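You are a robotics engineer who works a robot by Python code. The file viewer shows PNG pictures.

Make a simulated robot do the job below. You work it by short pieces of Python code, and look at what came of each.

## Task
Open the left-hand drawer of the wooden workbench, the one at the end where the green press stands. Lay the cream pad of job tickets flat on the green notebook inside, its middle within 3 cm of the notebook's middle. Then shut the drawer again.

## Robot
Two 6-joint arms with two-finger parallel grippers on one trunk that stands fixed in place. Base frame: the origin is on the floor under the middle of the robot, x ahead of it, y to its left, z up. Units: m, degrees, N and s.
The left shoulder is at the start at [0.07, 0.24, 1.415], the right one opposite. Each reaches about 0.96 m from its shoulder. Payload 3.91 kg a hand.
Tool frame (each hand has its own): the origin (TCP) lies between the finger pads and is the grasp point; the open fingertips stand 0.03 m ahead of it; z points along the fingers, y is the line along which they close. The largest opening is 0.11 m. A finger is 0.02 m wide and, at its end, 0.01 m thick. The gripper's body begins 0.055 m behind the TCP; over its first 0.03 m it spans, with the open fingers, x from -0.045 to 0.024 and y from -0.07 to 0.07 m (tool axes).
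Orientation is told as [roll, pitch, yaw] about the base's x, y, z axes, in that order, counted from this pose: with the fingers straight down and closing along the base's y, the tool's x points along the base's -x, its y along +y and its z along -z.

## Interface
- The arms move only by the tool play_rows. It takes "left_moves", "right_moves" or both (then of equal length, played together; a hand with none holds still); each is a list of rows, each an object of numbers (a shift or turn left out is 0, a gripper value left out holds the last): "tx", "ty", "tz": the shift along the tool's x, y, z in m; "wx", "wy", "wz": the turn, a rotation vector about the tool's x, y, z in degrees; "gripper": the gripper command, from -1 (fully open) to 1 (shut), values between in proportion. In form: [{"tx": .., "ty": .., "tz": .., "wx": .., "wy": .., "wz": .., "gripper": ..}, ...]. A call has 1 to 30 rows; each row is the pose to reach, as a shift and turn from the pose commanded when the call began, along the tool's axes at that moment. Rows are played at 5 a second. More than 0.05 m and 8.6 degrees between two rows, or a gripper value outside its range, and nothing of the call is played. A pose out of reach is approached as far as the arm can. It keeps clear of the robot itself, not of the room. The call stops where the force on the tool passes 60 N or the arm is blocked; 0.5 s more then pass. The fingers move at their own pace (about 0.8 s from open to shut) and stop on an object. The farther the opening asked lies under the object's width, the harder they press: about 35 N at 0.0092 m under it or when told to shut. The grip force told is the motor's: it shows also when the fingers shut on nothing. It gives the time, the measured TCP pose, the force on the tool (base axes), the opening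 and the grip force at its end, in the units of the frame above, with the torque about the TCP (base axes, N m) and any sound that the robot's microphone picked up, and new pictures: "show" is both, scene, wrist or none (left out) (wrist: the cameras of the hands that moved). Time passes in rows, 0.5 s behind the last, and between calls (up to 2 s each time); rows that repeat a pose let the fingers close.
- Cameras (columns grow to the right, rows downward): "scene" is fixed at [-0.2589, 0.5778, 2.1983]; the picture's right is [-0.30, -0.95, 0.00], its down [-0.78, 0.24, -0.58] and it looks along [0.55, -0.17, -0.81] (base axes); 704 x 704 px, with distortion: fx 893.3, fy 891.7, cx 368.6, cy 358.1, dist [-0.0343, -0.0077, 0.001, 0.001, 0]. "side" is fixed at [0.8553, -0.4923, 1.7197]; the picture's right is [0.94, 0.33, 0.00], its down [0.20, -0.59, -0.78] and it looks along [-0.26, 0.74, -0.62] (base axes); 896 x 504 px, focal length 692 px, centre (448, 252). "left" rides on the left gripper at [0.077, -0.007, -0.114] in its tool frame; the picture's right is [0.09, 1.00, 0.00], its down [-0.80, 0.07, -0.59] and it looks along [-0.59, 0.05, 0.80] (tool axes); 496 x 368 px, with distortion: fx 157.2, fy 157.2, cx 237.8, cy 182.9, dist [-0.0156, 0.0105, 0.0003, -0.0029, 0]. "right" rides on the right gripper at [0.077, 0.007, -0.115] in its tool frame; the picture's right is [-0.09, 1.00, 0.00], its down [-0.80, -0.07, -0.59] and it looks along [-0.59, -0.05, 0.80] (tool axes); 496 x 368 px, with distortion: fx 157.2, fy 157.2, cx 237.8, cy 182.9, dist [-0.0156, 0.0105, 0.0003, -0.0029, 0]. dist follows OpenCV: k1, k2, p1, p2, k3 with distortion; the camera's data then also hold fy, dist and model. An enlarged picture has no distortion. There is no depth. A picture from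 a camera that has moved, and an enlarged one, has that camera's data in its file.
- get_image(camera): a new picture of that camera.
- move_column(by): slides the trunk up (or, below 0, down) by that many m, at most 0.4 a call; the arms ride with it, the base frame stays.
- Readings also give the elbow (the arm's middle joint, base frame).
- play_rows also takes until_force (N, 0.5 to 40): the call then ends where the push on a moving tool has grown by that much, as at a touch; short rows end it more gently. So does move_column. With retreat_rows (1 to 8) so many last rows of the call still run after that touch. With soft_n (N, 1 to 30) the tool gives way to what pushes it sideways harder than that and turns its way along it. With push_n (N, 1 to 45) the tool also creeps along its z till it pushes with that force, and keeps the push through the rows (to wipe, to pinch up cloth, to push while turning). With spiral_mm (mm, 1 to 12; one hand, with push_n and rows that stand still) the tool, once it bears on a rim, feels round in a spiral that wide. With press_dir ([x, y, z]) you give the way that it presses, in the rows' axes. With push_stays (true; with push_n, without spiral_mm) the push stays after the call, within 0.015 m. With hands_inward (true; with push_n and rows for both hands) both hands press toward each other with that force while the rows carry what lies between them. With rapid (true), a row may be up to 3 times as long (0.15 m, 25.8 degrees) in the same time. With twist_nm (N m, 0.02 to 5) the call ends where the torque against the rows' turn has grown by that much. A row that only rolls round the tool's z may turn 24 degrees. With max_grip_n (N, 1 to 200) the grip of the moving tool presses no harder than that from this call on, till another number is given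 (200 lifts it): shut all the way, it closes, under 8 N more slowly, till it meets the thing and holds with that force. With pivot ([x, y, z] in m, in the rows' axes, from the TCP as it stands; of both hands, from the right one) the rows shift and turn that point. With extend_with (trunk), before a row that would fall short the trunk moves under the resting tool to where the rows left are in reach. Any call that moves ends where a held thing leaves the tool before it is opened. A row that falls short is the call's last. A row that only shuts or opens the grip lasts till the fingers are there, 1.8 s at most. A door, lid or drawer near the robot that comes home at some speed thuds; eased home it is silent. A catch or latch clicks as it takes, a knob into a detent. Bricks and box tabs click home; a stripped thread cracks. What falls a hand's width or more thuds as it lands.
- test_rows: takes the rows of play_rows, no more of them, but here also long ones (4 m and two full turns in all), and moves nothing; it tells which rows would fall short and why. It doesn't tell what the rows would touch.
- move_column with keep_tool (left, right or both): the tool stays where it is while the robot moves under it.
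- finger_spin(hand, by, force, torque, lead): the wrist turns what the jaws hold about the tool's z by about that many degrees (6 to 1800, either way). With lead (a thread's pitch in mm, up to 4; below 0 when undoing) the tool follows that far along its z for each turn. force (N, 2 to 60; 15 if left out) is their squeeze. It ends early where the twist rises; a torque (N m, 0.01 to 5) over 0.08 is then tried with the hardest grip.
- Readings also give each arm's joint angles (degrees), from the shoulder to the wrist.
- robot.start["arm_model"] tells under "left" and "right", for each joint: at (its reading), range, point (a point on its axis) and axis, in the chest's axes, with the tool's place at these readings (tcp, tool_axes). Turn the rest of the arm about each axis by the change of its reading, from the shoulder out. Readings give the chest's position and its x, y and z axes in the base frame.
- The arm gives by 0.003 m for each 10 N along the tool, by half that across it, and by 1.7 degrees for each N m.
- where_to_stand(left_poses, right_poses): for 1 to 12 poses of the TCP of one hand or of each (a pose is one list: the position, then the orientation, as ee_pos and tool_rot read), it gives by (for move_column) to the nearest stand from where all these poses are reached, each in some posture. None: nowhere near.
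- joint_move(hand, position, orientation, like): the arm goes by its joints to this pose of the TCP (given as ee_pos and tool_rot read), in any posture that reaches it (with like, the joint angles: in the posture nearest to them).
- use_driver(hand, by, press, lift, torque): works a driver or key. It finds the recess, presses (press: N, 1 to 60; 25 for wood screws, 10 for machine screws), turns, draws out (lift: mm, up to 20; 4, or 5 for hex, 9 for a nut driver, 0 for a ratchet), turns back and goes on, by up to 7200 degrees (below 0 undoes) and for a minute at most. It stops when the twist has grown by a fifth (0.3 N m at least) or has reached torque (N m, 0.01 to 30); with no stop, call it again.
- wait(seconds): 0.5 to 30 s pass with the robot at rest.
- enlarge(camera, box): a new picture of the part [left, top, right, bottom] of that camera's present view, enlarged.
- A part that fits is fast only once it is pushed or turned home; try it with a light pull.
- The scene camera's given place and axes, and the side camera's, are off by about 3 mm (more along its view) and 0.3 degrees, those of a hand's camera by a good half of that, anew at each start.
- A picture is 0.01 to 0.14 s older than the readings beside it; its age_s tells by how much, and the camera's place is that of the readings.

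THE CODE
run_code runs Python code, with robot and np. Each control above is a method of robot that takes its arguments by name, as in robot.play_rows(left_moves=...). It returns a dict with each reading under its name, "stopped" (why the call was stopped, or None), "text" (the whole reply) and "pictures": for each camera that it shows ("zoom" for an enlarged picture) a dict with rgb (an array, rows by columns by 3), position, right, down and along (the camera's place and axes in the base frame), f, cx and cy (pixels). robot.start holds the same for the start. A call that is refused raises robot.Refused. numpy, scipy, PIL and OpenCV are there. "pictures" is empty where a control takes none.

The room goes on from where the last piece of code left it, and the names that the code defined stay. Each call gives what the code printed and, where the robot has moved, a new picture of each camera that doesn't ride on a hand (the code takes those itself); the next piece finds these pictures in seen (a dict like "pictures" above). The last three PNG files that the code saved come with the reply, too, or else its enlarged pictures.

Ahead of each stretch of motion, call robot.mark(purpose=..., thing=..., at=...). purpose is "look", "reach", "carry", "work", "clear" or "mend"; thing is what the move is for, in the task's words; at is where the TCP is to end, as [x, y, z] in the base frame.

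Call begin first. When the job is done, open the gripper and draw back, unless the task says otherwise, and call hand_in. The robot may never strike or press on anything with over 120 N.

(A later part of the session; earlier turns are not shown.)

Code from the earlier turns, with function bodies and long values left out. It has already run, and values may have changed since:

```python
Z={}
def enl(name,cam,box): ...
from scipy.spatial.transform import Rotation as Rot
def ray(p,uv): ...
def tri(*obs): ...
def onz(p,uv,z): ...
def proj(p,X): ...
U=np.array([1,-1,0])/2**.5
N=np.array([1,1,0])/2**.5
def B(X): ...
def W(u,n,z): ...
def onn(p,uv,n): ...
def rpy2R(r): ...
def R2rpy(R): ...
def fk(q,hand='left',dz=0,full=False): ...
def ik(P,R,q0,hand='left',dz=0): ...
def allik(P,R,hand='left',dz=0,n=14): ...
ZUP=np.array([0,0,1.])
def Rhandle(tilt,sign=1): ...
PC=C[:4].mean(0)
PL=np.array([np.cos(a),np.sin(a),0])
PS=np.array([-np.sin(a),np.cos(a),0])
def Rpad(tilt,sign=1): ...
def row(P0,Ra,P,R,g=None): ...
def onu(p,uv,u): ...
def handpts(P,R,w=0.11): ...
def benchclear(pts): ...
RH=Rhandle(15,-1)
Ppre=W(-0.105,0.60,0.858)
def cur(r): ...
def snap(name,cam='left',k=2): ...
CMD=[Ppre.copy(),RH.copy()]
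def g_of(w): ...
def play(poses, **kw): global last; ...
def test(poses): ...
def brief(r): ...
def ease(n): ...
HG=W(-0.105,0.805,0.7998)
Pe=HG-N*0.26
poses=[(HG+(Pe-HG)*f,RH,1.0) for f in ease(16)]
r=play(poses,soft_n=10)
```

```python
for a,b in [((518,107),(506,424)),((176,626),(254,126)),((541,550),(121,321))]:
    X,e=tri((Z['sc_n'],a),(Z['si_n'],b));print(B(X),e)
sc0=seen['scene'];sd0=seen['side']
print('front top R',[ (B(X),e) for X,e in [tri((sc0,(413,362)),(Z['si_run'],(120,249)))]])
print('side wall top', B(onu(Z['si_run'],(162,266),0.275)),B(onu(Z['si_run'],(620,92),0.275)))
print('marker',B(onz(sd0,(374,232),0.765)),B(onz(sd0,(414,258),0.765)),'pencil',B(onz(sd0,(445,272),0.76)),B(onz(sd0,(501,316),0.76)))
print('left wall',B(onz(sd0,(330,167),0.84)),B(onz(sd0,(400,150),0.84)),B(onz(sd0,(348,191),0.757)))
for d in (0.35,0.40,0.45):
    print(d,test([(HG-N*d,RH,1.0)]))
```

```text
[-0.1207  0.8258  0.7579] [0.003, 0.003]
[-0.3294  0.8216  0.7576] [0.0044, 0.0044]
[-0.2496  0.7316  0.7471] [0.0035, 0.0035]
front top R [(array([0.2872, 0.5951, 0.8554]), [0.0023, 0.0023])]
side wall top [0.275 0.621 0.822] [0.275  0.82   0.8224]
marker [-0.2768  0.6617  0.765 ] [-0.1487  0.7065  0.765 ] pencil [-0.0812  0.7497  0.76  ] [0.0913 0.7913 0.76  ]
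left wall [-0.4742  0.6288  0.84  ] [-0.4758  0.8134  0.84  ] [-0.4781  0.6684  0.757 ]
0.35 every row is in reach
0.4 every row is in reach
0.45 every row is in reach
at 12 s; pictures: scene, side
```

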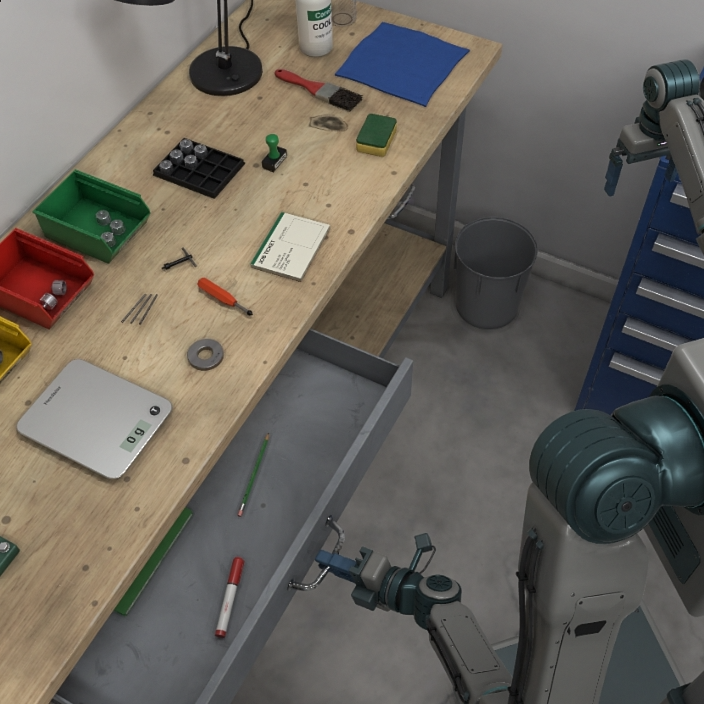

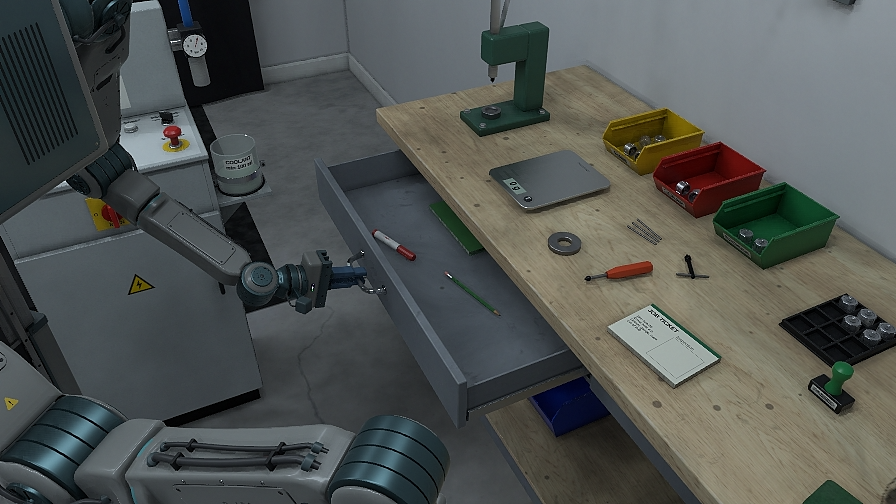

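```python
def Rtilt(yaw,tilt,sign=-1):
    a=np.radians(yaw);L=np.array([np.cos(a),np.sin(a),0]);S=np.array([-np.sin(a),np.cos(a),0])
    t=np.radians(tilt);z=L*np.sin(t)-ZUP*np.cos(t);y=S*sign;return np.c_[np.cross(y,z),y,z],L
for d in (0.40,0.45):
  nc=0.898-(d-0.258)
  for yaw in (45,20,0,-25,-45):
    for dz in (0,-0.1):
        R,L=Rtilt(yaw,48);tip=W(-0.226,nc,0.765)-0.028*L;P=tip-0.025*R[:,2]
        q,e=ik(P,R,[0,30,0,80,40,-60,120],dz=dz)
        pts=fk(q,dz=dz,full=True)[2]
        print(d,yaw,dz,np.round(q).astype(int),round(e,3),'elb',B(pts[3]).round(2),'wr',B(pts[5]).round(2),'front n',round(0.853-d,3))
```

```text
0.4 45 0 [-25  40   0  78 161  29  85] 0.0 elb [-0.39  0.32  1.12] wr [-0.23  0.57  0.91] front n 0.453
0.4 45 -0.1 [-37  54   0  96 164  40  98] 0.049 elb [-0.44  0.36  1.11] wr [-0.23  0.56  0.9 ] front n 0.453
0.4 20 0 [-28  45   0  70  65  -1 172] 0.017 elb [-0.41  0.34  1.15] wr [-0.31  0.59  0.91] front n 0.453
0.4 20 -0.1 [-45  63   0  89 145  14 112] 0.0 elb [-0.46  0.4   1.17] wr [-0.31  0.59  0.91] front n 0.453
0.4 0 0 [-25  48   0  59 146 -23  79] 0.0 elb [-0.4   0.37  1.16] wr [-0.36  0.62  0.91] front n 0.453
0.4 0 -0.1 [-43  66   0  79 164 -12  82] 0.089 elb [-0.46  0.42  1.18] wr [-0.35  0.64  0.92] front n 0.453
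0.4 -25 0 [ -8  48   0  34 131 -57  65] 0.0 elb [-0.35  0.42  1.14] wr [-0.4   0.69  0.91] front n 0.453
0.4 -25 -0.1 [-31  62   0  61 150 -44  72] 0.0 elb [-0.43  0.42  1.14] wr [-0.4   0.69  0.91] front n 0.453
0.4 -45 0 [ 15  47   0   6 109 -74  46] 0.111 elb [-0.27  0.5   1.15] wr [-0.4   0.74  0.92] front n 0.453
0.4 -45 -0.1 [-10  58   0  41 127 -72  65] 0.0 elb [-0.38  0.45  1.1 ] wr [-0.41  0.76  0.91] front n 0.453
0.45 45 0 [-31  38   0  84 155  32  91] 0.0 elb [-0.4   0.29  1.13] wr [-0.23  0.52  0.91] front n 0.403
0.45 45 -0.1 [-43  54   0 102 164  44 100] 0.0 elb [-0.46  0.35  1.13] wr [-0.23  0.52  0.91] front n 0.403
0.45 20 0 [-35  44   0  78 132   6 105] 0.0 elb [-0.43  0.31  1.16] wr [-0.31  0.54  0.91] front n 0.403
0.45 20 -0.1 [-53  64   0  96 136  21 122] 0.0 elb [-0.47  0.39  1.19] wr [-0.31  0.54  0.91] front n 0.403
0.45 0 0 [-33  48   0  68 158 -18  69] 0.0 elb [-0.43  0.34  1.17] wr [-0.36  0.57  0.91] front n 0.403
0.45 0 -0.1 [-55  68   0  89  76  13 172] 0.058 elb [-0.47  0.41  1.21] wr [-0.35  0.57  0.91] front n 0.403
0.45 -25 0 [-22  49   0  49 139 -48  65] 0.0 elb [-0.4   0.38  1.16] wr [-0.4   0.64  0.91] front n 0.403
0.45 -25 -0.1 [-43  66   0  70 164 -37  63] 0.017 elb [-0.46  0.41  1.18] wr [-0.4   0.64  0.91] front n 0.403
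0.45 -45 0 [ -1  48   0  24 119 -74  52] 0.0 elb [-0.32  0.44  1.14] wr [-0.41  0.71  0.91] front n 0.403
0.45 -45 -0.1 [-27  61   0  56 140 -61  63] 0.0 elb [-0.43  0.42  1.13] wr [-0.41  0.71  0.91] front n 0.403
at 12 s; pictures: none, as the robot has not moved
```

```python
P1=CMD[0].copy();R1=CMD[1].copy()
Pe=W(-0.105,0.805-0.465,0.7999)
poses=[(P1+(Pe-P1)*f,R1,1.0) for f in np.arange(1,21)/20]
print(test(poses))
robot.mark(purpose='work',thing='left-hand drawer',at=[float(x) for x in Pe])
r=play(poses,until_force=12);brief(r)
```

```text
every row is in reach
t 19.3 stopped stopped in row 17 (left hand): the force on the tool changed by as much as was asked; the commanded pose now lies on the row's line, as far along as the tool got P [0.2008 0.3516 0.7999] B [-0.1066  0.3906  0.7999] rot [-75.0, -0.7, 134.9] F [-0.6, 2.1, 1.6] T [0.05, 0.05, -0.02] w 0.0112 gf 35.2 q [-42.2, -2.7, 0.0, 91.8, 67.5, 46.6, 41.5] chest [0.0013, 0.0003, 1.4155]
["left joints allow a turn about the tool's z of: [210.0, -130.0]", "stopped in row 17 (left hand): the force on the tool changed by as much as was asked; the commanded pose now lies on the row's line, as far along as the tool got"]
at 19 s; pictures: scene, side
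```

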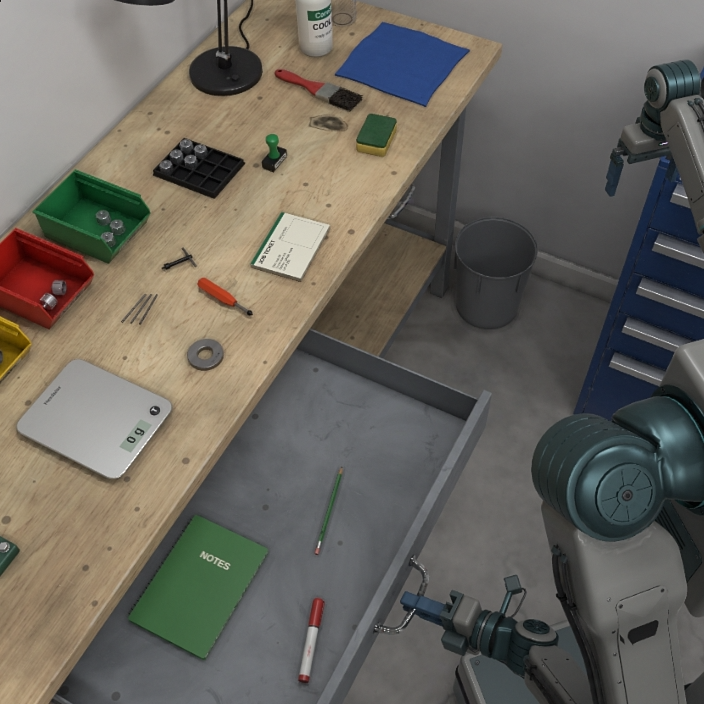

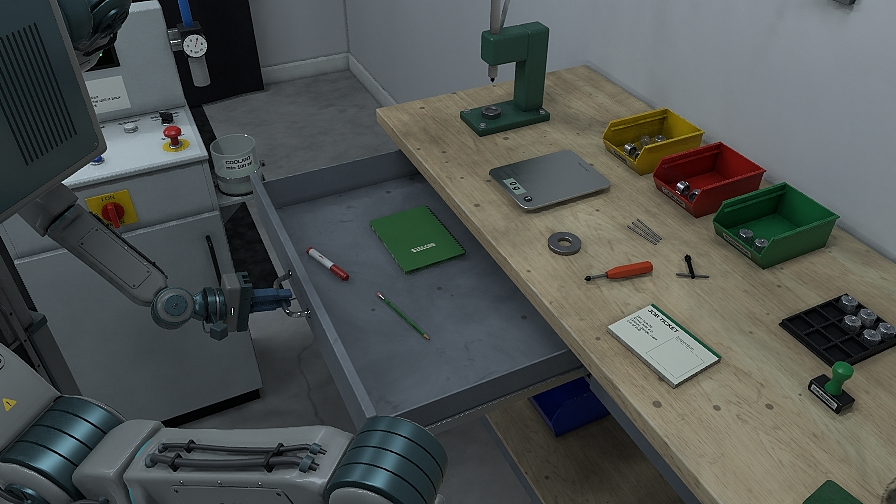

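```python
HOPEN=cur(r)[0].copy()
enl('sc_n2','scene',[115,500,285,670]);enl('si_n2','side',[350,195,490,280])
S1=dict(seen)
```

```text
sc_n2 (704, 704, 3) {'position': array([-0.2589,  0.5778,  2.1983]), 'right': array([-0.2988, -0.9543,  0.    ]), 'down': array([-0.7771,  0.2433, -0.5804]), 'along': array([ 0.5539, -0.1734, -0.8143]), 'f': 3651.3, 'cx': 1045.5, 'cy': -581.7, 'age_s': 0.094}
si_n2 (504, 896, 3) {'position': array([ 0.8553, -0.4923,  1.7197]), 'right': array([0.9445, 0.3286, 0.    ]), 'down': array([ 0.2037, -0.5853, -0.7848]), 'along': array([-0.2579,  0.7412, -0.6198]), 'f': 4105.3, 'cx': 614.0, 'cy': 338.0, 'age_s': 0.099}
at 19 s; pictures: sc_n2.png, si_n2.png
```

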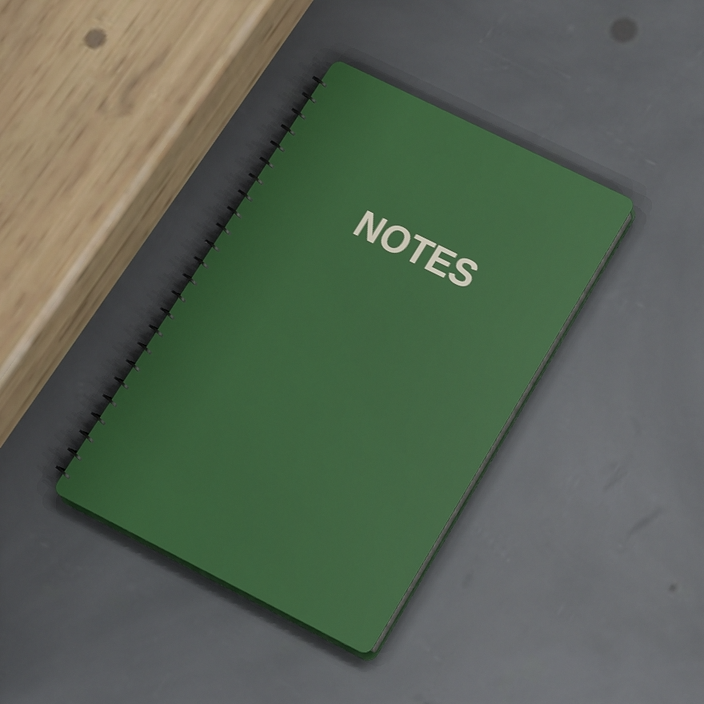

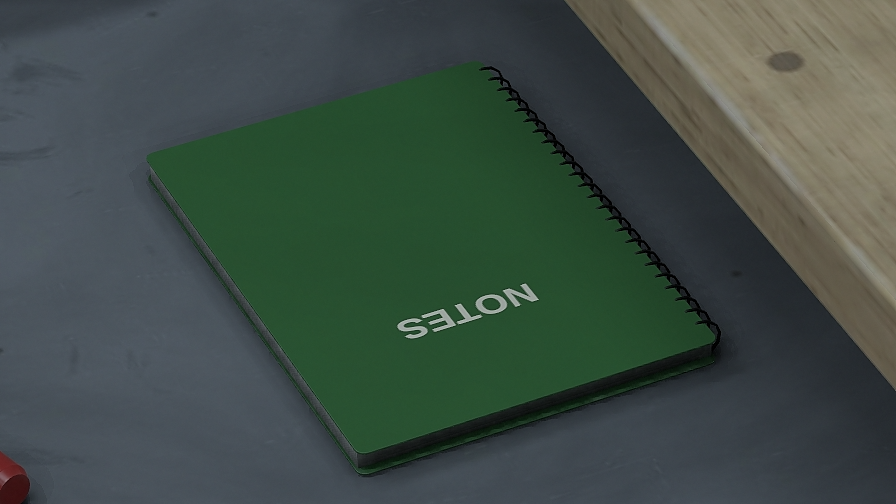

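```python
NB=[]
for a,b in [((335,58),(719,341)),((636,199),(360,456)),((369,657),(144,156)),((52,491),(483,59))]:
    X,e=tri((Z['sc_n2'],a),(Z['si_n2'],b));print(B(X),e);NB.append(X)
NB=np.array(NB);NC=NB.mean(0);print('centre',NC,B(NC),[np.linalg.norm(NB[i]-NB[(i+1)%4]).round(4) for i in range(4)])
print('yaw',np.degrees(np.arctan2(*(NB[0]-NB[3]+NB[1]-NB[2])[[1,0]])))
print('screwdriver',tri((S1['scene'],(252,314)),(S1['side'],(585,279))),tri((S1['scene'],(199,283)),(S1['side'],(652,266))),'ring',tri((S1['scene'],(205,351)),(S1['side'],(564,240))))
qc=np.array(r['left_joint angles'])
for tilt,off in [(40,0.04),(45,0.03),(48,0.028),(50,0.025),(50,0.035)]:
    Rp=Rpad(tilt,-1);tip=PC-PL*off;tip[2]=0.907
    P=tip-0.025*Rp[:,2]
    for dz in (-0.22,-0.26,-0.30,-0.35):
        q,e=ik(P,Rp,[69,19,0,30,44,-74,123],dz=dz);pts=fk(q,dz=dz,full=True)[2]
        print(tilt,off,dz,np.round(q).astype(int),round(e,3),'elb',B(pts[3]).round(2),'wr',pts[5].round(3))
```

```text
[-0.123   0.8185  0.7584] [0.0027, 0.0027]
[-0.1188  0.6696  0.7594] [0.0028, 0.0028]
[-0.3296  0.6643  0.7582] [0.004, 0.004]
[-0.3331  0.8144  0.7576] [0.0045, 0.0045]
centre [0.3646 0.6844 0.7584] [-0.2261  0.7417  0.7584] [np.float64(0.1489), np.float64(0.2109), np.float64(0.1501), np.float64(0.2101)]
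yaw -43.710961097076705
screwdriver (array([0.7762, 0.4789, 0.9122]), [0.0012, 0.0012]) (array([0.8845, 0.5583, 0.9086]), [0.003, 0.003]) ring (array([0.7175, 0.5779, 0.9142]), [0.0011, 0.0011])
40 0.04 -0.22 [ 69  18   0  23  41 -71 120] 0.0 elb [0.05 0.57 1.07] wr [0.784 0.477 1.072]
40 0.04 -0.26 [ 69  19   0  28  39 -75 123] 0.0 elb [0.05 0.57 1.04] wr [0.784 0.477 1.072]
40 0.04 -0.3 [ 71  19   0  31  38 -79 126] 0.0 elb [0.05 0.58 1.01] wr [0.784 0.477 1.072]
40 0.04 -0.35 [ 75  19   0  32  37 -83 128] 0.0 elb [0.05 0.58 0.98] wr [0.784 0.477 1.072]
45 0.03 -0.22 [ 68  19   0  23  46 -68 118] 0.0 elb [0.05 0.57 1.07] wr [0.781 0.479 1.059]
45 0.03 -0.26 [ 68  19   0  29  44 -72 122] 0.0 elb [0.05 0.57 1.03] wr [0.781 0.479 1.059]
45 0.03 -0.3 [ 70  19   0  32  43 -76 125] 0.0 elb [0.05 0.58 1.  ] wr [0.781 0.479 1.059]
45 0.03 -0.35 [ 73  19   0  33  42 -79 127] 0.0 elb [0.05 0.58 0.97] wr [0.781 0.479 1.059]
48 0.028 -0.22 [ 66  19   0  25  49 -66 116] 0.0 elb [0.04 0.57 1.06] wr [0.776 0.483 1.051]
48 0.028 -0.26 [ 67  19   0  30  48 -71 121] 0.0 elb [0.04 0.57 1.02] wr [0.776 0.483 1.051]
48 0.028 -0.3 [ 68  20   0  33  46 -74 124] 0.0 elb [0.04 0.58 0.99] wr [0.776 0.483 1.051]
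48 0.028 -0.35 [ 72  20   0  35  45 -78 127] 0.0 elb [0.04 0.58 0.96] wr [0.776 0.483 1.051]
50 0.025 -0.22 [ 66  19   0  25  52 -65 115] 0.0 elb [0.04 0.57 1.05] wr [0.775 0.484 1.045]
50 0.025 -0.26 [ 66  20   0  30  50 -69 120] 0.0 elb [0.04 0.57 1.02] wr [0.775 0.484 1.045]
50 0.025 -0.3 [ 68  20   0  33  48 -73 123] 0.0 elb [0.04 0.58 0.99] wr [0.775 0.484 1.045]
50 0.025 -0.35 [ 71  20   0  35  47 -77 126] 0.0 elb [0.04 0.58 0.96] wr [0.775 0.484 1.045]
50 0.035 -0.22 [ 63  20   0  29  52 -67 117] 0.0 elb [0.03 0.57 1.04] wr [0.767 0.49  1.045]
50 0.035 -0.26 [ 64  20   0  34  50 -71 121] 0.0 elb [0.03 0.57 1.01] wr [0.767 0.49  1.045]
50 0.035 -0.3 [ 66  21   0  37  49 -74 124] 0.0 elb [0.03 0.58 0.98] wr [0.767 0.49  1.045]
50 0.035 -0.35 [ 69  21   0  38  48 -78 127] 0.0 elb [0.04 0.58 0.95] wr [0.767 0.49  1.045]
at 19 s; pictures: none, as the robot has not moved
```

```python
def boxdist(b,lo,hi):
    d=np.maximum(np.maximum(np.array(lo)-b,b-np.array(hi)),0);return np.linalg.norm(d,axis=-1)
DO=0.414
def obstacles(do):
    return {'slab':([-0.61,0.7955,0.861],[1.2,1.5,0.90]),'front':([-0.5,0.853-do,0.736],[0.29,0.873-do,0.856]),'handle':([-0.18,0.806-do,0.79],[-0.03,0.853-do,0.806]),
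     'lwall':([-0.49,0.87-do,0.736],[-0.472,0.9,0.824]),'rwall':([0.262,0.87-do,0.736],[0.28,0.9,0.824]),'floor':([-0.49,0.87-do,0.736],[0.28,0.9,0.747]),'machine':([-1.2,-0.4,0],[-0.59,0.36,1.5])}
def handcloud(w=0.11):
    L=[]
    for y in (-1,1):
        for x in (-.01,.01):
            for z in np.linspace(0.03,-0.055,8):
                L+=[[x,y*(w/2+(0.01 if z>0.005 else 0.016)),z],[x,y*w/2,z]]
    for y in np.linspace(-.062,.062,7):
        for x in (-.024,.024):
            for z in np.linspace(-0.055,-0.115,5): L.append([x,y,z])
    for y in (-.025,.025):
        for z in (-0.055,-0.105): L.append([-0.047,y,z])
    for x in (0.06,0.108):
        for y in (-0.025,0.012):
            for z in (-0.10,-0.148): L.append([x,y,z])
    for z in (-0.13,-0.15):
        for a in np.linspace(0,6.28,12): L.append([0.036*np.cos(a),0.036*np.sin(a),z])
    return np.array(L)
BM=np.array([U,N,ZUP])
def clearance(q,dz,do=DO,w=0.11,extra=None):
    P,R,pts=fk(q,dz=dz,full=True)
    hc=handcloud(w)
    if extra is not None: hc=np.r_[hc,extra]
    hb=(P+hc@R.T)@BM.T
    f=np.linspace(0,1,12)[:,None]
    fore=(pts[3]+(pts[5]-pts[3])*f)@BM.T;up=(pts[1]+(pts[3]-pts[1])*f)@BM.T
    out={}
    for k,(lo,hi) in obstacles(do).items():
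        out[k]=min(boxdist(hb,lo,hi).min(),boxdist(fore,lo,hi).min()-0.055,boxdist(up,lo,hi).min()-0.07)
    return out
def minc(cs): return {k:round(float(min(c[k] for c in cs)),3) for k in cs[0]}
TILT=46;OFF=0.03;DZ=-0.27
RP=Rpad(TILT,-1)
tipc=PC-PL*OFF
def padTCP(h,c=None,R=None):
    # TCP so that the fingertip's lowest corner is h over the bench at the grasp spot
    R=RP if R is None else R
    c=(tipc if c is None else c).copy();c[2]=0.9+h
    return c-0.03*R[:,2]+0.01*R[:,0]
print(RP,padTCP(0.001))
Pab=padTCP(0.055)-PL*0.01
qa,e=ik(Pab,RP,[69,19,0,30,44,-74,123],dz=DZ);print('above',Pab,np.round(qa),e)
for (u,n,z,t) in [(-0.105,0.37,0.93,30),(-0.09,0.39,0.95,35),(-0.09,0.40,0.96,25),(-0.08,0.42,0.97,20)]:
    qr,e=ik(W(u,n,z),Rhandle(t,-1),qc);print((u,n,z,t),np.round(qr),round(e,3))
    cs=[clearance(qr+(qa-qr)*f,0) for f in np.linspace(0,1,31)];print(minc(cs))
    print([B(fk(qr+(qa-qr)*f)[0]).round(2).tolist() for f in np.linspace(0,1,8)])
```

```text
[[ 0.5474 -0.6157  0.5668]
 [-0.4277 -0.788  -0.4429]
 [ 0.7193 -0.     -0.6947]] [0.8893 0.3948 0.929 ]
above [0.8814 0.401  0.983 ] [ 70.  20.   0.  36.  44. -78. 127.] 2.713841792566941e-14
(-0.105, 0.37, 0.93, 30) [-56.  -5.   0. 125. 109.  38.  -4.] 0.0
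{'slab': 0.098, 'front': 0.0, 'handle': 0.036, 'lwall': 0.358, 'rwall': 0.031, 'floor': 0.086, 'machine': 0.195}
[[-0.1, 0.37, 0.93], [0.03, 0.45, 0.9], [0.15, 0.53, 0.91], [0.26, 0.61, 0.93], [0.34, 0.69, 0.97], [0.38, 0.78, 1.04], [0.38, 0.86, 1.14], [0.34, 0.91, 1.25]]
(-0.09, 0.39, 0.95, 35) [-53.  -3.   0. 131. 126.  45. -20.] 0.0
{'slab': 0.118, 'front': 0.012, 'handle': 0.064, 'lwall': 0.352, 'rwall': 0.084, 'floor': 0.121, 'machine': 0.193}
[[-0.09, 0.39, 0.95], [0.03, 0.48, 0.94], [0.15, 0.56, 0.95], [0.26, 0.64, 0.98], [0.34, 0.71, 1.02], [0.38, 0.79, 1.08], [0.38, 0.86, 1.16], [0.34, 0.91, 1.25]]
(-0.09, 0.4, 0.96, 25) [-53.  -4.   0. 128. 108.  41.  -6.] 0.0
{'slab': 0.106, 'front': 0.016, 'handle': 0.069, 'lwall': 0.356, 'rwall': 0.063, 'floor': 0.121, 'machine': 0.199}
[[-0.09, 0.4, 0.96], [0.04, 0.48, 0.94], [0.16, 0.55, 0.94], [0.27, 0.63, 0.96], [0.34, 0.71, 1.0], [0.38, 0.79, 1.06], [0.38, 0.86, 1.15], [0.34, 0.91, 1.25]]
(-0.08, 0.42, 0.97, 20) [-50.  -3.   0. 127. 103.  41.  -2.] 0.0
{'slab': 0.104, 'front': 0.028, 'handle': 0.084, 'lwall': 0.355, 'rwall': 0.07, 'floor': 0.132, 'machine': 0.204}
[[-0.08, 0.42, 0.97], [0.05, 0.5, 0.95], [0.17, 0.57, 0.95], [0.27, 0.64, 0.97], [0.34, 0.72, 1.01], [0.38, 0.8, 1.07], [0.38, 0.86, 1.15], [0.34, 0.91, 1.25]]
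at 19 s; pictures: none, as the robot has not moved
```

```python
from scipy.interpolate import CubicSpline, PchipInterpolator
def spline_path(way,n,ease_fn=ease):
    # way: list of (P,R); smooth path sampled at n rows
    Ps=np.array([w[0] for w in way]);Rs=Rot.from_matrix(np.array([w[1] for w in way]))
    ang=np.degrees((Rs[:-1].inv()*Rs[1:]).magnitude())
    d=np.maximum(np.linalg.norm(np.diff(Ps,axis=0),axis=1),ang*0.005)
    t=np.r_[0,np.cumsum(d)];t/=t[-1]
    sp=PchipInterpolator(t,Ps);rv=PchipInterpolator(t,(Rs[0].inv()*Rs).as_rotvec())
    return [(sp(f),(Rs[0]*Rot.from_rotvec(rv(f))).as_matrix()) for f in np.clip(ease_fn(n),0,1)]
def follow(path,q,dz):
    qs=[]
    for P,R,*_ in path:
        q,e=ik(P,R,q,dz=dz);qs.append(q)
        if e>3e-3: print('  ik miss',B(P),round(e,3),np.round(q))
    return qs
def steps(path):
    pp=[(CMD[0],CMD[1])]+[(p[0],p[1]) for p in path]
    return max(np.linalg.norm(a[0]-b[0]) for a,b in zip(pp,pp[1:])),max(np.degrees(Rot.from_matrix(a[1].T@b[1]).magnitude()) for a,b in zip(pp,pp[1:]))
for (u,n,z,t) in [(-0.07,0.44,1.0,25),(-0.06,0.46,1.01,25),(-0.04,0.46,1.01,30)]:
    qr,e=ik(W(u,n,z),Rhandle(t,-1),qc);print((u,n,z,t),np.round(qr),round(e,3))
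    cs=[clearance(qr+(qa-qr)*f,0) for f in np.linspace(0,1,31)];print(minc(cs))
P1,R1=CMD
way=[(P1,R1),(P1-0.045*R1[:,2],R1),(W(-0.10,0.345,0.87),Rhandle(19,-1)),(W(-0.085,0.375,0.955),Rhandle(23,-1)),(W(-0.06,0.46,1.01),Rhandle(25,-1))]
path=spline_path(way,11)
qs=follow(path,qc,0)
for (P,R),q in zip(path,qs): print(B(P),np.round(q).astype(int),{k:round(float(v),3) for k,v in clearance(q,0,w=0.04).items() if k in('front','handle')},round(clearance(q,0,w=0.11)['front'],3))
poses=[(P1,R1,g_of(0.04))]+[(P,R,g_of(0.04) if i<4 else -1) for i,(P,R) in enumerate(path)]
print(steps(poses),test(poses))
```

```text
(-0.07, 0.44, 1.0, 25) [-47.  -0.   0. 134. 121.  48. -19.] 0.0
{'slab': 0.132, 'front': 0.069, 'handle': 0.122, 'lwall': 0.345, 'rwall': 0.131, 'floor': 0.176, 'machine': 0.198}
(-0.06, 0.46, 1.01, 25) [-44.   2.   0. 134. 125.  52. -23.] 0.0
{'slab': 0.144, 'front': 0.082, 'handle': 0.134, 'lwall': 0.339, 'rwall': 0.157, 'floor': 0.19, 'machine': 0.199}
(-0.04, 0.46, 1.01, 30) [-40.  -1.   0. 136. 132.  55. -32.] 0.0
{'slab': 0.166, 'front': 0.083, 'handle': 0.133, 'lwall': 0.353, 'rwall': 0.176, 'floor': 0.192, 'machine': 0.228}
[-0.1074  0.3681  0.8021] [-44  -5   0  92  64  47  44] {'front': 0.034, 'handle': 0.007} 0.025
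[-0.1071  0.3484  0.8097] [-46  -7   0  93  61  47  45] {'front': 0.054, 'handle': 0.018} 0.046
[-0.1035  0.3449  0.8297] [-48  -8   0  98  63  45  41] {'front': 0.057, 'handle': 0.024} 0.053
[-0.1003  0.3448  0.8656] [-52  -9   0 107  70  40  33] {'front': 0.062, 'handle': 0.036} 0.071
[-0.0969  0.3501  0.8989] [-54 -10   0 114  77  37  24] {'front': 0.069, 'handle': 0.06} 0.08
[-0.0909  0.3623  0.9321] [-55 -11   0 121  88  36  12] {'front': 0.071, 'handle': 0.088} 0.071
[-0.084   0.3773  0.9582] [-55 -10   0 126  98  36   1] {'front': 0.078, 'handle': 0.113} 0.067
[-0.0772  0.3968  0.9781] [-53  -8   0 130 107  39  -9] {'front': 0.087, 'handle': 0.133} 0.065
[-0.0706  0.4198  0.9934] [-50  -5   0 133 115  43 -16] {'front': 0.098, 'handle': 0.148} 0.068
[-0.0647  0.4421  1.0039] [-47  -1   0 134 121  48 -21] {'front': 0.108, 'handle': 0.159} 0.076
[-0.06  0.46  1.01] [-44   2   0 134 125  52 -23] {'front': 0.115, 'handle': 0.168} 0.082
(np.float64(0.03602583156544747), np.float64(2.6980266968268696)) every row is in reach
at 19 s; pictures: scene, side
```

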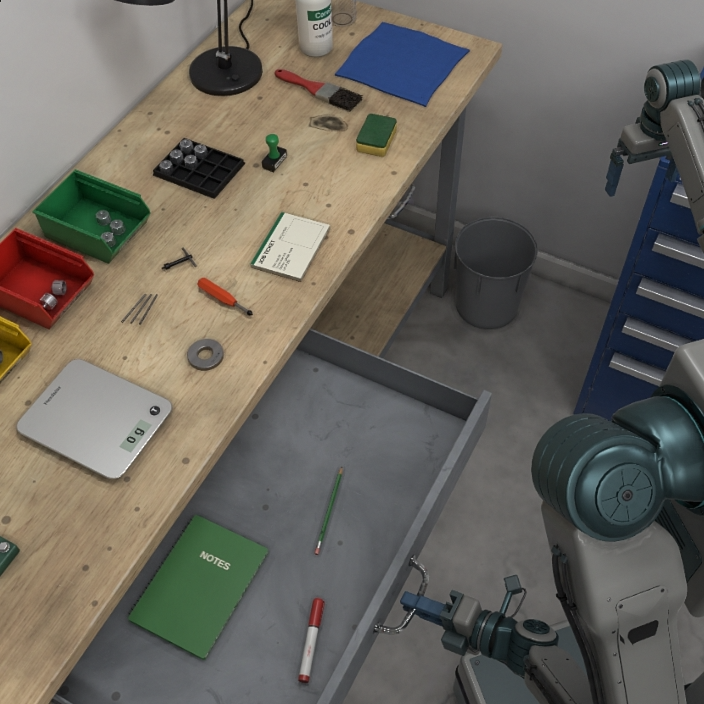

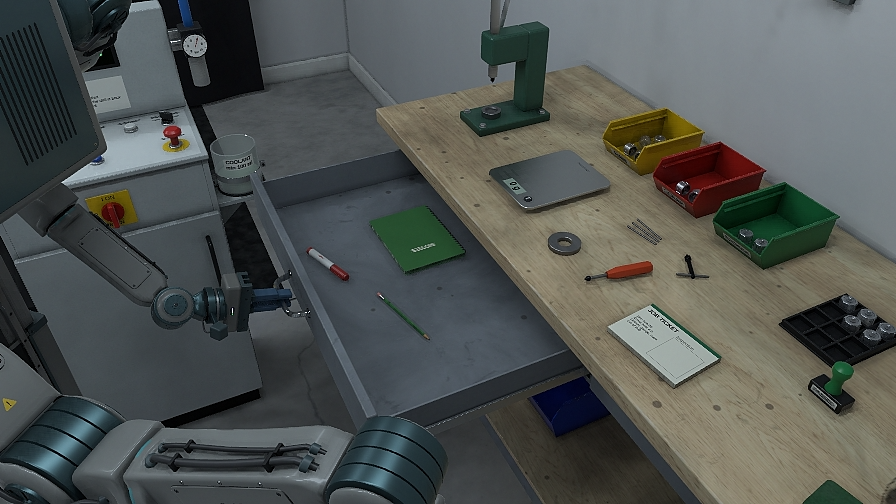

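```python
robot.mark(purpose='clear',thing='handle of the left-hand drawer',at=[float(x) for x in poses[-1][0]])
r=play(poses);brief(r)
if r['stopped'] is None:
    Phi=Pab-ZUP*DZ
    robot.mark(purpose='reach',thing='cream pad of job tickets',at=[float(x) for x in padTCP(0.001)])
    r=robot.joint_move(hand='left',position=[float(x) for x in Phi],orientation=[float(x) for x in R2rpy(RP)],like=[float(x) for x in qa]);last=r
    brief(r);CMD[0],CMD[1]=Phi.copy(),RP.copy()
    p=snap('l4')
```

```text
t 22.8 stopped None P [0.2825 0.3657 1.0111] B [-0.0588  0.4583  1.0111] rot [-65.1, 0.5, 135.0] F [0.0, 0.5, -0.6] T [0.0, 0.0, -0.02] w 0.1099 gf 0.1 q [-44.4, 1.7, 0.0, 134.9, 124.3, 51.1, -22.1] chest [0.0032, 0.0013, 1.416]
["left joints allow a turn about the tool's z of: [150.0, -190.0]"]
t 28.5 stopped None P [0.8814 0.4002 1.2543] B [0.3403 0.9062 1.2543] rot [0.1, 46.0, 141.9] F [0.2, -0.4, -0.2] T [-0.02, 0.04, 0.03] w 0.1099 gf 0.1 q [68.5, 20.4, 0.0, 38.9, 44.4, -79.7, 128.1] chest [0.0061, 0.0011, 1.4153]
[]
at 29 s; pictures: scene, side, l4.png
```

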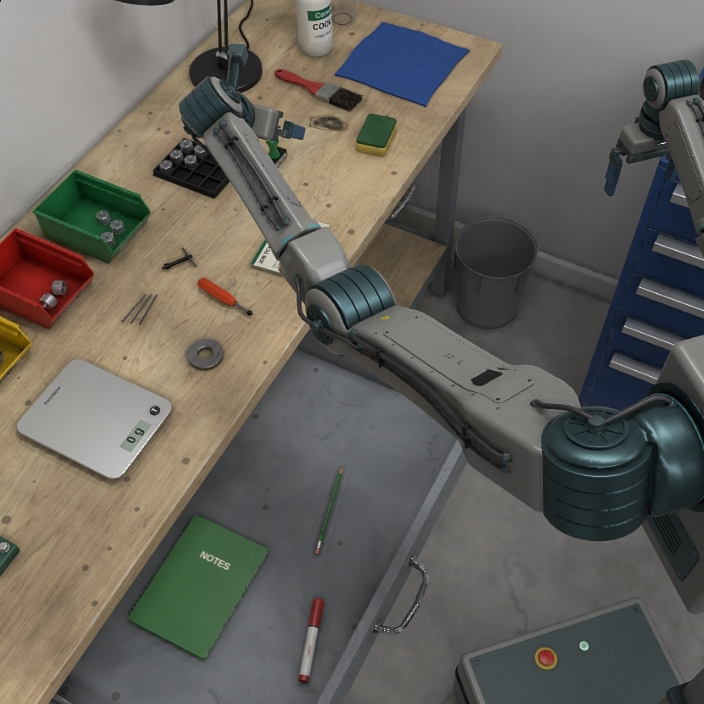

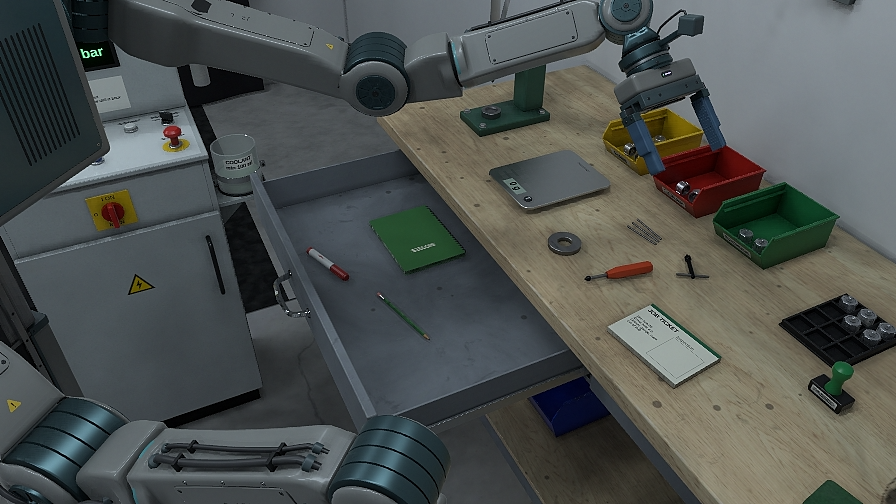

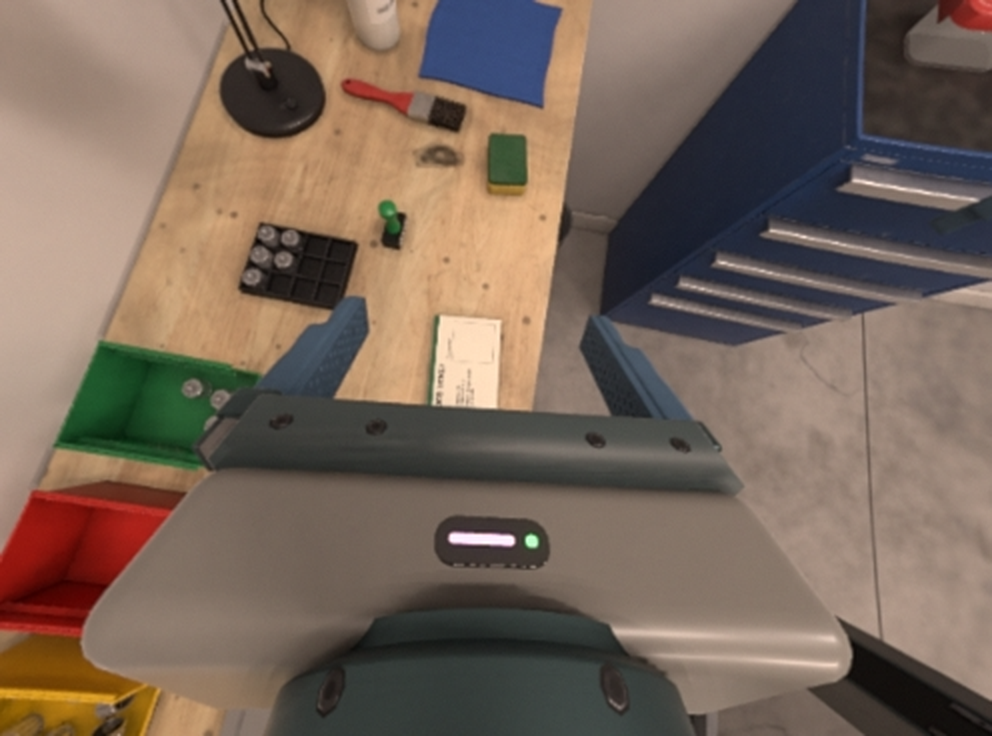

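```python
X,e=tri((Z['l4'],(425,75)),(seen['scene'],(661,160)));print('cab corner',B(X),e)
print('cab handle',B(onu(Z['l4'],(420,94),0.87)),'right hand',B(r['right_ee_pos']),'elbow',r['left_elbow'])
_=enl('l4z','left',[165,130,315,215])
if X@U>0.85:
    r=robot.move_column(by=DZ);last=r;brief(r);print(r['right_ee_pos'],r['right_ft_force'],r['left_elbow'])
    CMD[0]=CMD[0]+ZUP*DZ
    p=snap('l5');p=enl('l5z','left',[150,90,330,220])
```

```text
cab corner [0.8793 0.3355 0.97  ] [0.0095, 0.0095]
cab handle [0.87   0.2679 0.8984] right hand [0.682  0.3439 1.1025] elbow [0.4357, 0.3836, 1.2935]
l4z (369, 496, 3) {'position': array([0.8622, 0.4242, 1.3884]), 'right': array([-0.566 , -0.8221,  0.0631]), 'down': array([-0.8183,  0.5507, -0.1643]), 'along': array([ 0.1003, -0.1446, -0.9844]), 'f': 517.7, 'cx': 239.4, 'cy': 218.9, 'age_s': 0.034}
t 32.4 stopped None P [0.8804 0.4006 0.9844] B [0.3393 0.9058 0.9844] rot [0.0, 46.1, 142.0] F [0.0, 0.2, 0.3] T [0.05, 0.03, 0.0] w 0.1099 gf 0.0 q [68.7, 20.3, 0.0, 38.5, 44.3, -79.6, 127.9] chest [0.004, 0.0004, 1.1457]
[]
[0.7248, -0.2395, 0.8327] [-1.0, -0.5, -0.8] [0.4358, 0.3847, 1.0241]
l5z (369, 496, 3) {'position': array([0.8617, 0.4244, 1.1187]), 'right': array([-0.5651, -0.8226,  0.0637]), 'down': array([-0.819 ,  0.55  , -0.1635]), 'along': array([ 0.0994, -0.1446, -0.9845]), 'f': 430.5, 'cx': 240.2, 'cy': 261.6, 'age_s': 0.031}
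at 32 s; pictures: scene, side, l4z.png, l5.png, l5z.png
```

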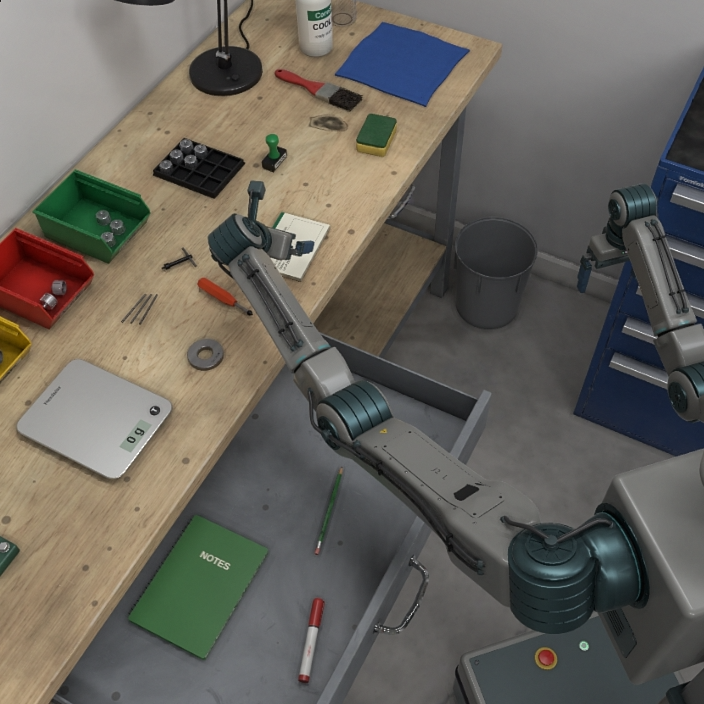

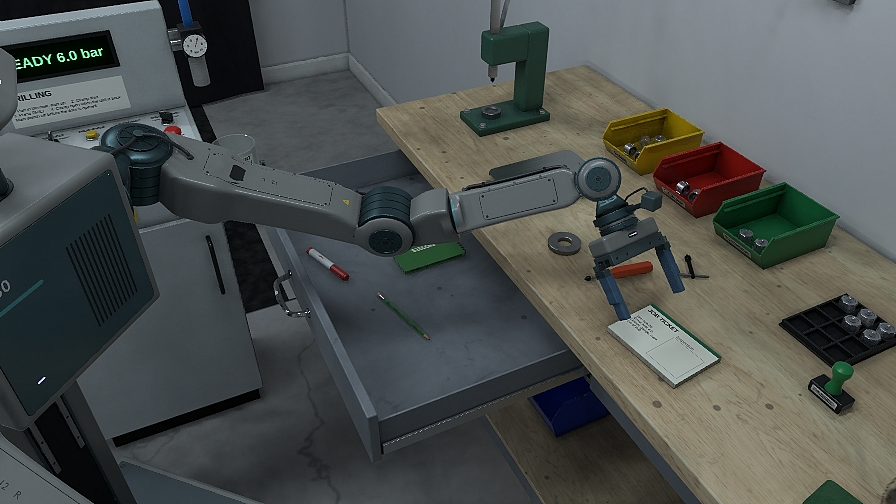

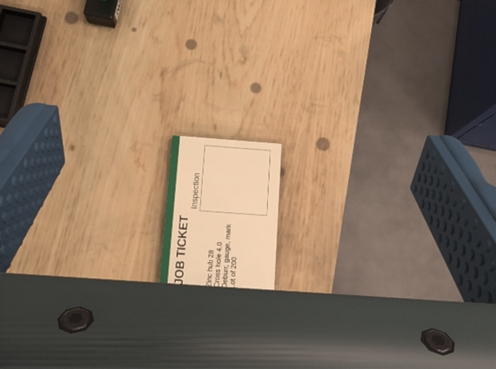

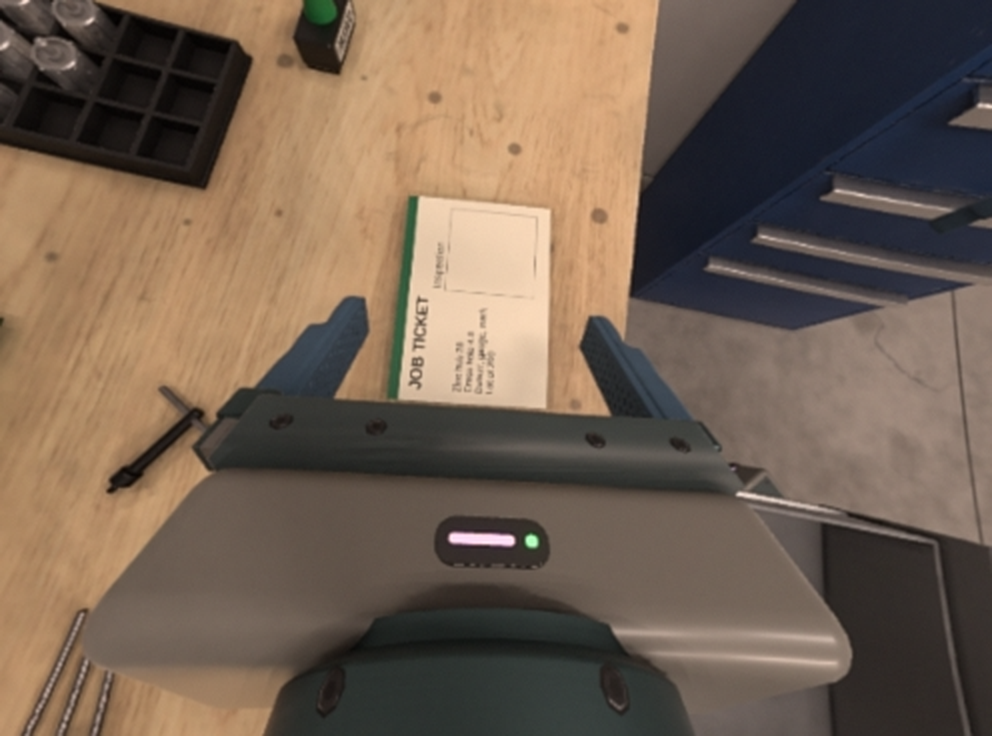

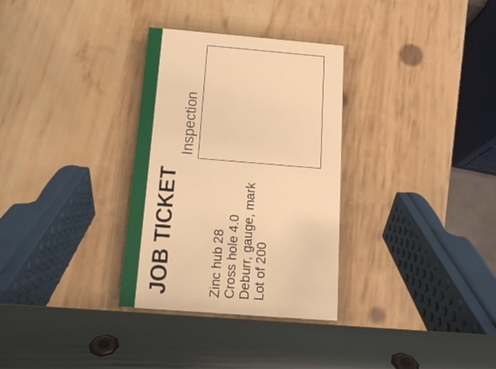

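```python
p=Z['l5z'];P,R=cur(r)
def padco(X): d=X-PC;return np.array([d@PL,d@PS,X[2]])
for q in [(149,28),(343,46),(337,320),(119,305)]:
    print(padco(onz(p,q,0.9105)))
print('TCP',padco(P))
for y in (-1,1):
    for x in (-.01,.01):
        print(y,x,proj(p,P+R@np.array([x,y*0.05495,0.03])))
print('tri with l4z',[ (padco(X),e) for X,e in [tri((p,(149,28)),(Z['l4z'],(172.5,136))),tri((p,(343,46)),(Z['l4z'],(281,143)))]])
_=enl('fl','left',[160,135,215,190]);_=enl('fr','left',[262,145,317,200])
_=enl('si_g','side',[580,230,730,390])
```

```text
[0.073  0.0514 0.9105]
[ 0.0737 -0.0535  0.9105]
[-0.0746 -0.0538  0.9105]
[-0.0742  0.0514  0.9105]
TCP [-0.0552 -0.0009  0.9844]
-1 -0.01 [ 95.9561 208.7659]
-1 0.01 [ 89.7283 159.5725]
1 -0.01 [377.3617 230.2209]
1 0.01 [392.4194 184.4314]
tri with l4z [(array([0.0727, 0.0505, 0.9112]), [0.0007, 0.0007]), (array([ 0.0756, -0.0546,  0.9079]), [0.0003, 0.0003])]
fl (369, 496, 3) {'position': array([0.8617, 0.4244, 1.1187]), 'right': array([-0.5651, -0.8226,  0.0637]), 'down': array([-0.819 ,  0.55  , -0.1635]), 'along': array([ 0.0994, -0.1446, -0.9845]), 'f': 1052.4, 'cx': 584.4, 'cy': 320.9, 'age_s': 0.031}
fr (369, 496, 3) {'position': array([0.8617, 0.4244, 1.1187]), 'right': array([-0.5651, -0.8226,  0.0637]), 'down': array([-0.819 ,  0.55  , -0.1635]), 'along': array([ 0.0994, -0.1446, -0.9845]), 'f': 1046.1, 'cx': -98.6, 'cy': 254.2, 'age_s': 0.031}
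si_g (504, 896, 3) {'position': array([ 0.8553, -0.4923,  1.7197]), 'right': array([0.9445, 0.3286, 0.    ]), 'down': array([ 0.2037, -0.5853, -0.7848]), 'along': array([-0.2579,  0.7412, -0.6198]), 'f': 2180.9, 'cx': -204.0, 'cy': 69.3, 'age_s': 0.106}
at 32 s; pictures: fl.png, fr.png, si_g.png
```

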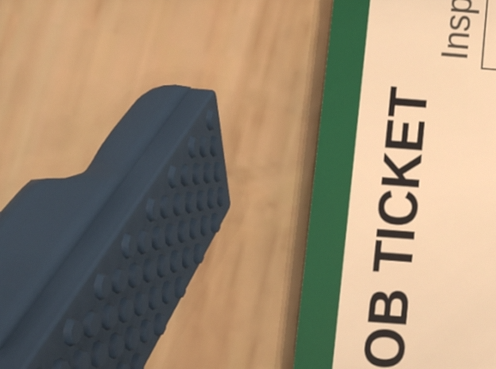

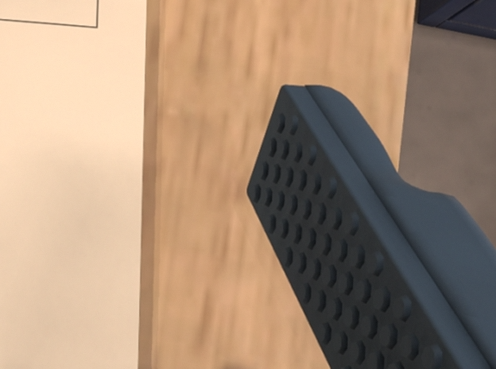

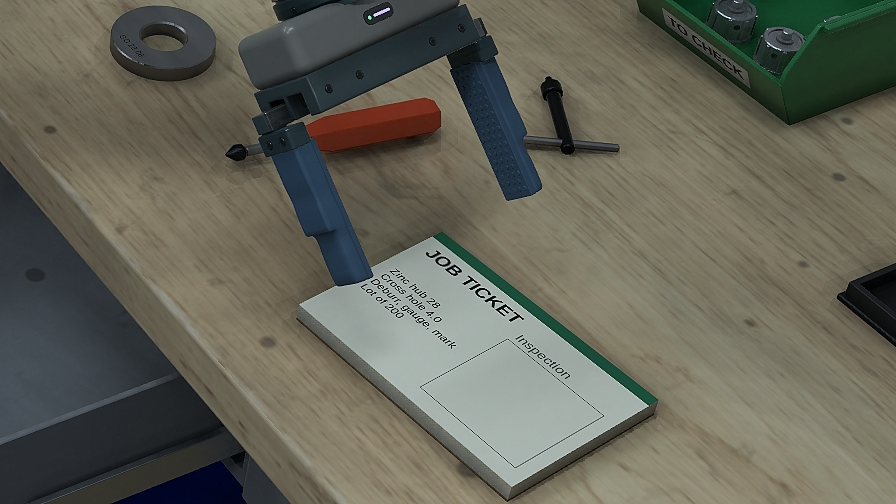

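```python
def intool(p,uv,P,R,axis,val):
    o,d=ray(p,uv);o=R.T@(o-P);d=R.T@d;return o+d*(val-o[axis])/d[axis]
fs=[intool(Z['fl'],(231,207),P,R,0,-0.01),intool(Z['fl'],(215,90),P,R,0,0.01),intool(Z['fr'],(246,190),P,R,0,-0.01),intool(Z['fr'],(283,86),P,R,0,0.01)]
print(np.array(fs),np.mean(fs,0))
bias=np.mean(fs,0)[1]   # tool y
lat=-0.0011+bias
print('pad lateral',lat)
OFF=0.02
tipc=PC-PL*OFF+PS*lat
Pg=padTCP(0.0);Pn=padTCP(0.017)
print(Pg,Pn)
P1,R1=CMD
poses=[(P1+(Pn-P1)*f,RP,-1) for f in ease(5)]
print(test(poses+[(Pg-ZUP*0.004,RP,-1)]))
q,e=ik(Pg,RP,r['left_joint angles'],dz=DZ);print(q,e)
```

```text
[[-0.01   -0.0539  0.0255]
 [ 0.01   -0.0535  0.0239]
 [-0.01    0.0559  0.0265]
 [ 0.01    0.0549  0.0237]] [0.     0.0009 0.0249]
pad lateral -0.0002308924327326029
[0.897  0.3885 0.928 ] [0.897  0.3885 0.945 ]
every row is in reach
[ 70.8802  18.1928   0.      25.0019  44.3346 -70.5703 120.9229] 1.935575641885705e-12
at 32 s; pictures: scene, side
```

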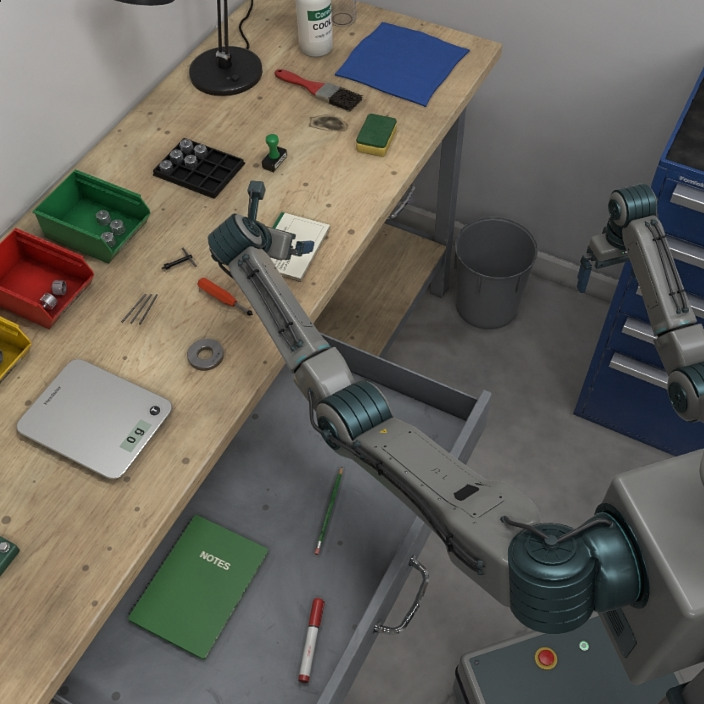

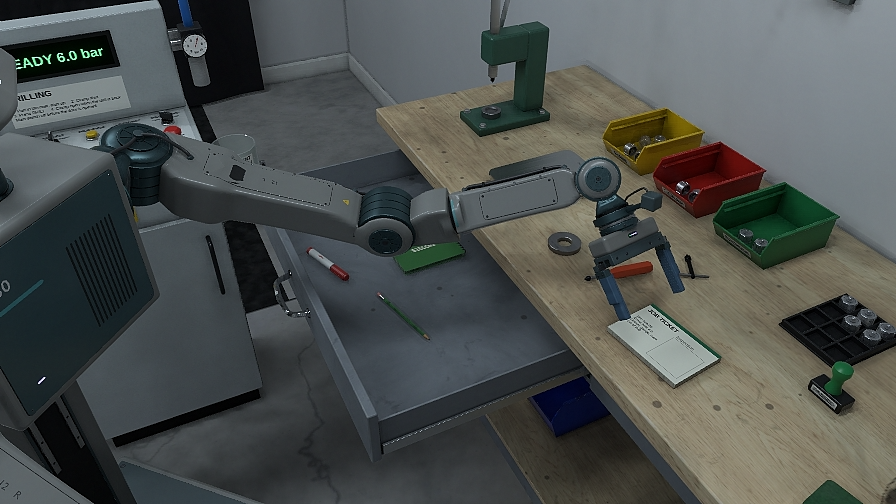

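```python
Pn=padTCP(0.015)
poses=[(P1+(Pn-P1)*f,RP,-1) for f in ease(5)]
robot.mark(purpose='reach',thing='cream pad of job tickets',at=[float(x) for x in Pg])
r=play(poses);brief(r);P,R=cur(r);print(padco(P))
_=enl('fl2','left',[160,135,215,190]);_=enl('fr2','left',[262,145,317,200])
_=enl('si_g2','side',[595,270,715,390])
```

```text
t 33.8 stopped None P [0.8964 0.3887 0.943 ] B [0.359  0.9087 0.943 ] rot [0.0, 46.0, 141.9] F [-0.1, -0.3, 0.0] T [-0.01, -0.02, 0.0] w 0.1099 gf 0.0 q [69.9, 18.5, 0.0, 30.1, 44.0, -73.4, 123.6] chest [0.0043, 0.0003, 1.1457]
["left joints allow a turn about the tool's z of: [290.0, -50.0]"]
[-0.0352 -0.0004  0.943 ]
fl2 (369, 496, 3) {'position': array([0.8785, 0.4119, 1.0776]), 'right': array([-0.5658, -0.8221,  0.0642]), 'down': array([-0.8186,  0.5507, -0.1632]), 'along': array([ 0.0988, -0.1449, -0.9845]), 'f': 1052.4, 'cx': 584.4, 'cy': 320.9, 'age_s': 0.035}
fr2 (369, 496, 3) {'position': array([0.8785, 0.4119, 1.0776]), 'right': array([-0.5658, -0.8221,  0.0642]), 'down': array([-0.8186,  0.5507, -0.1632]), 'along': array([ 0.0988, -0.1449, -0.9845]), 'f': 1046.1, 'cx': -98.6, 'cy': 254.2, 'age_s': 0.035}
si_g2 (504, 896, 3) {'position': array([ 0.8553, -0.4923,  1.7197]), 'right': array([0.9445, 0.3286, 0.    ]), 'down': array([ 0.2037, -0.5853, -0.7848]), 'along': array([-0.2579,  0.7412, -0.6198]), 'f': 2907.9, 'cx': -421.4, 'cy': -75.6, 'age_s': 0.076}
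at 34 s; pictures: scene, side, fl2.png, fr2.png, si_g2.png
```

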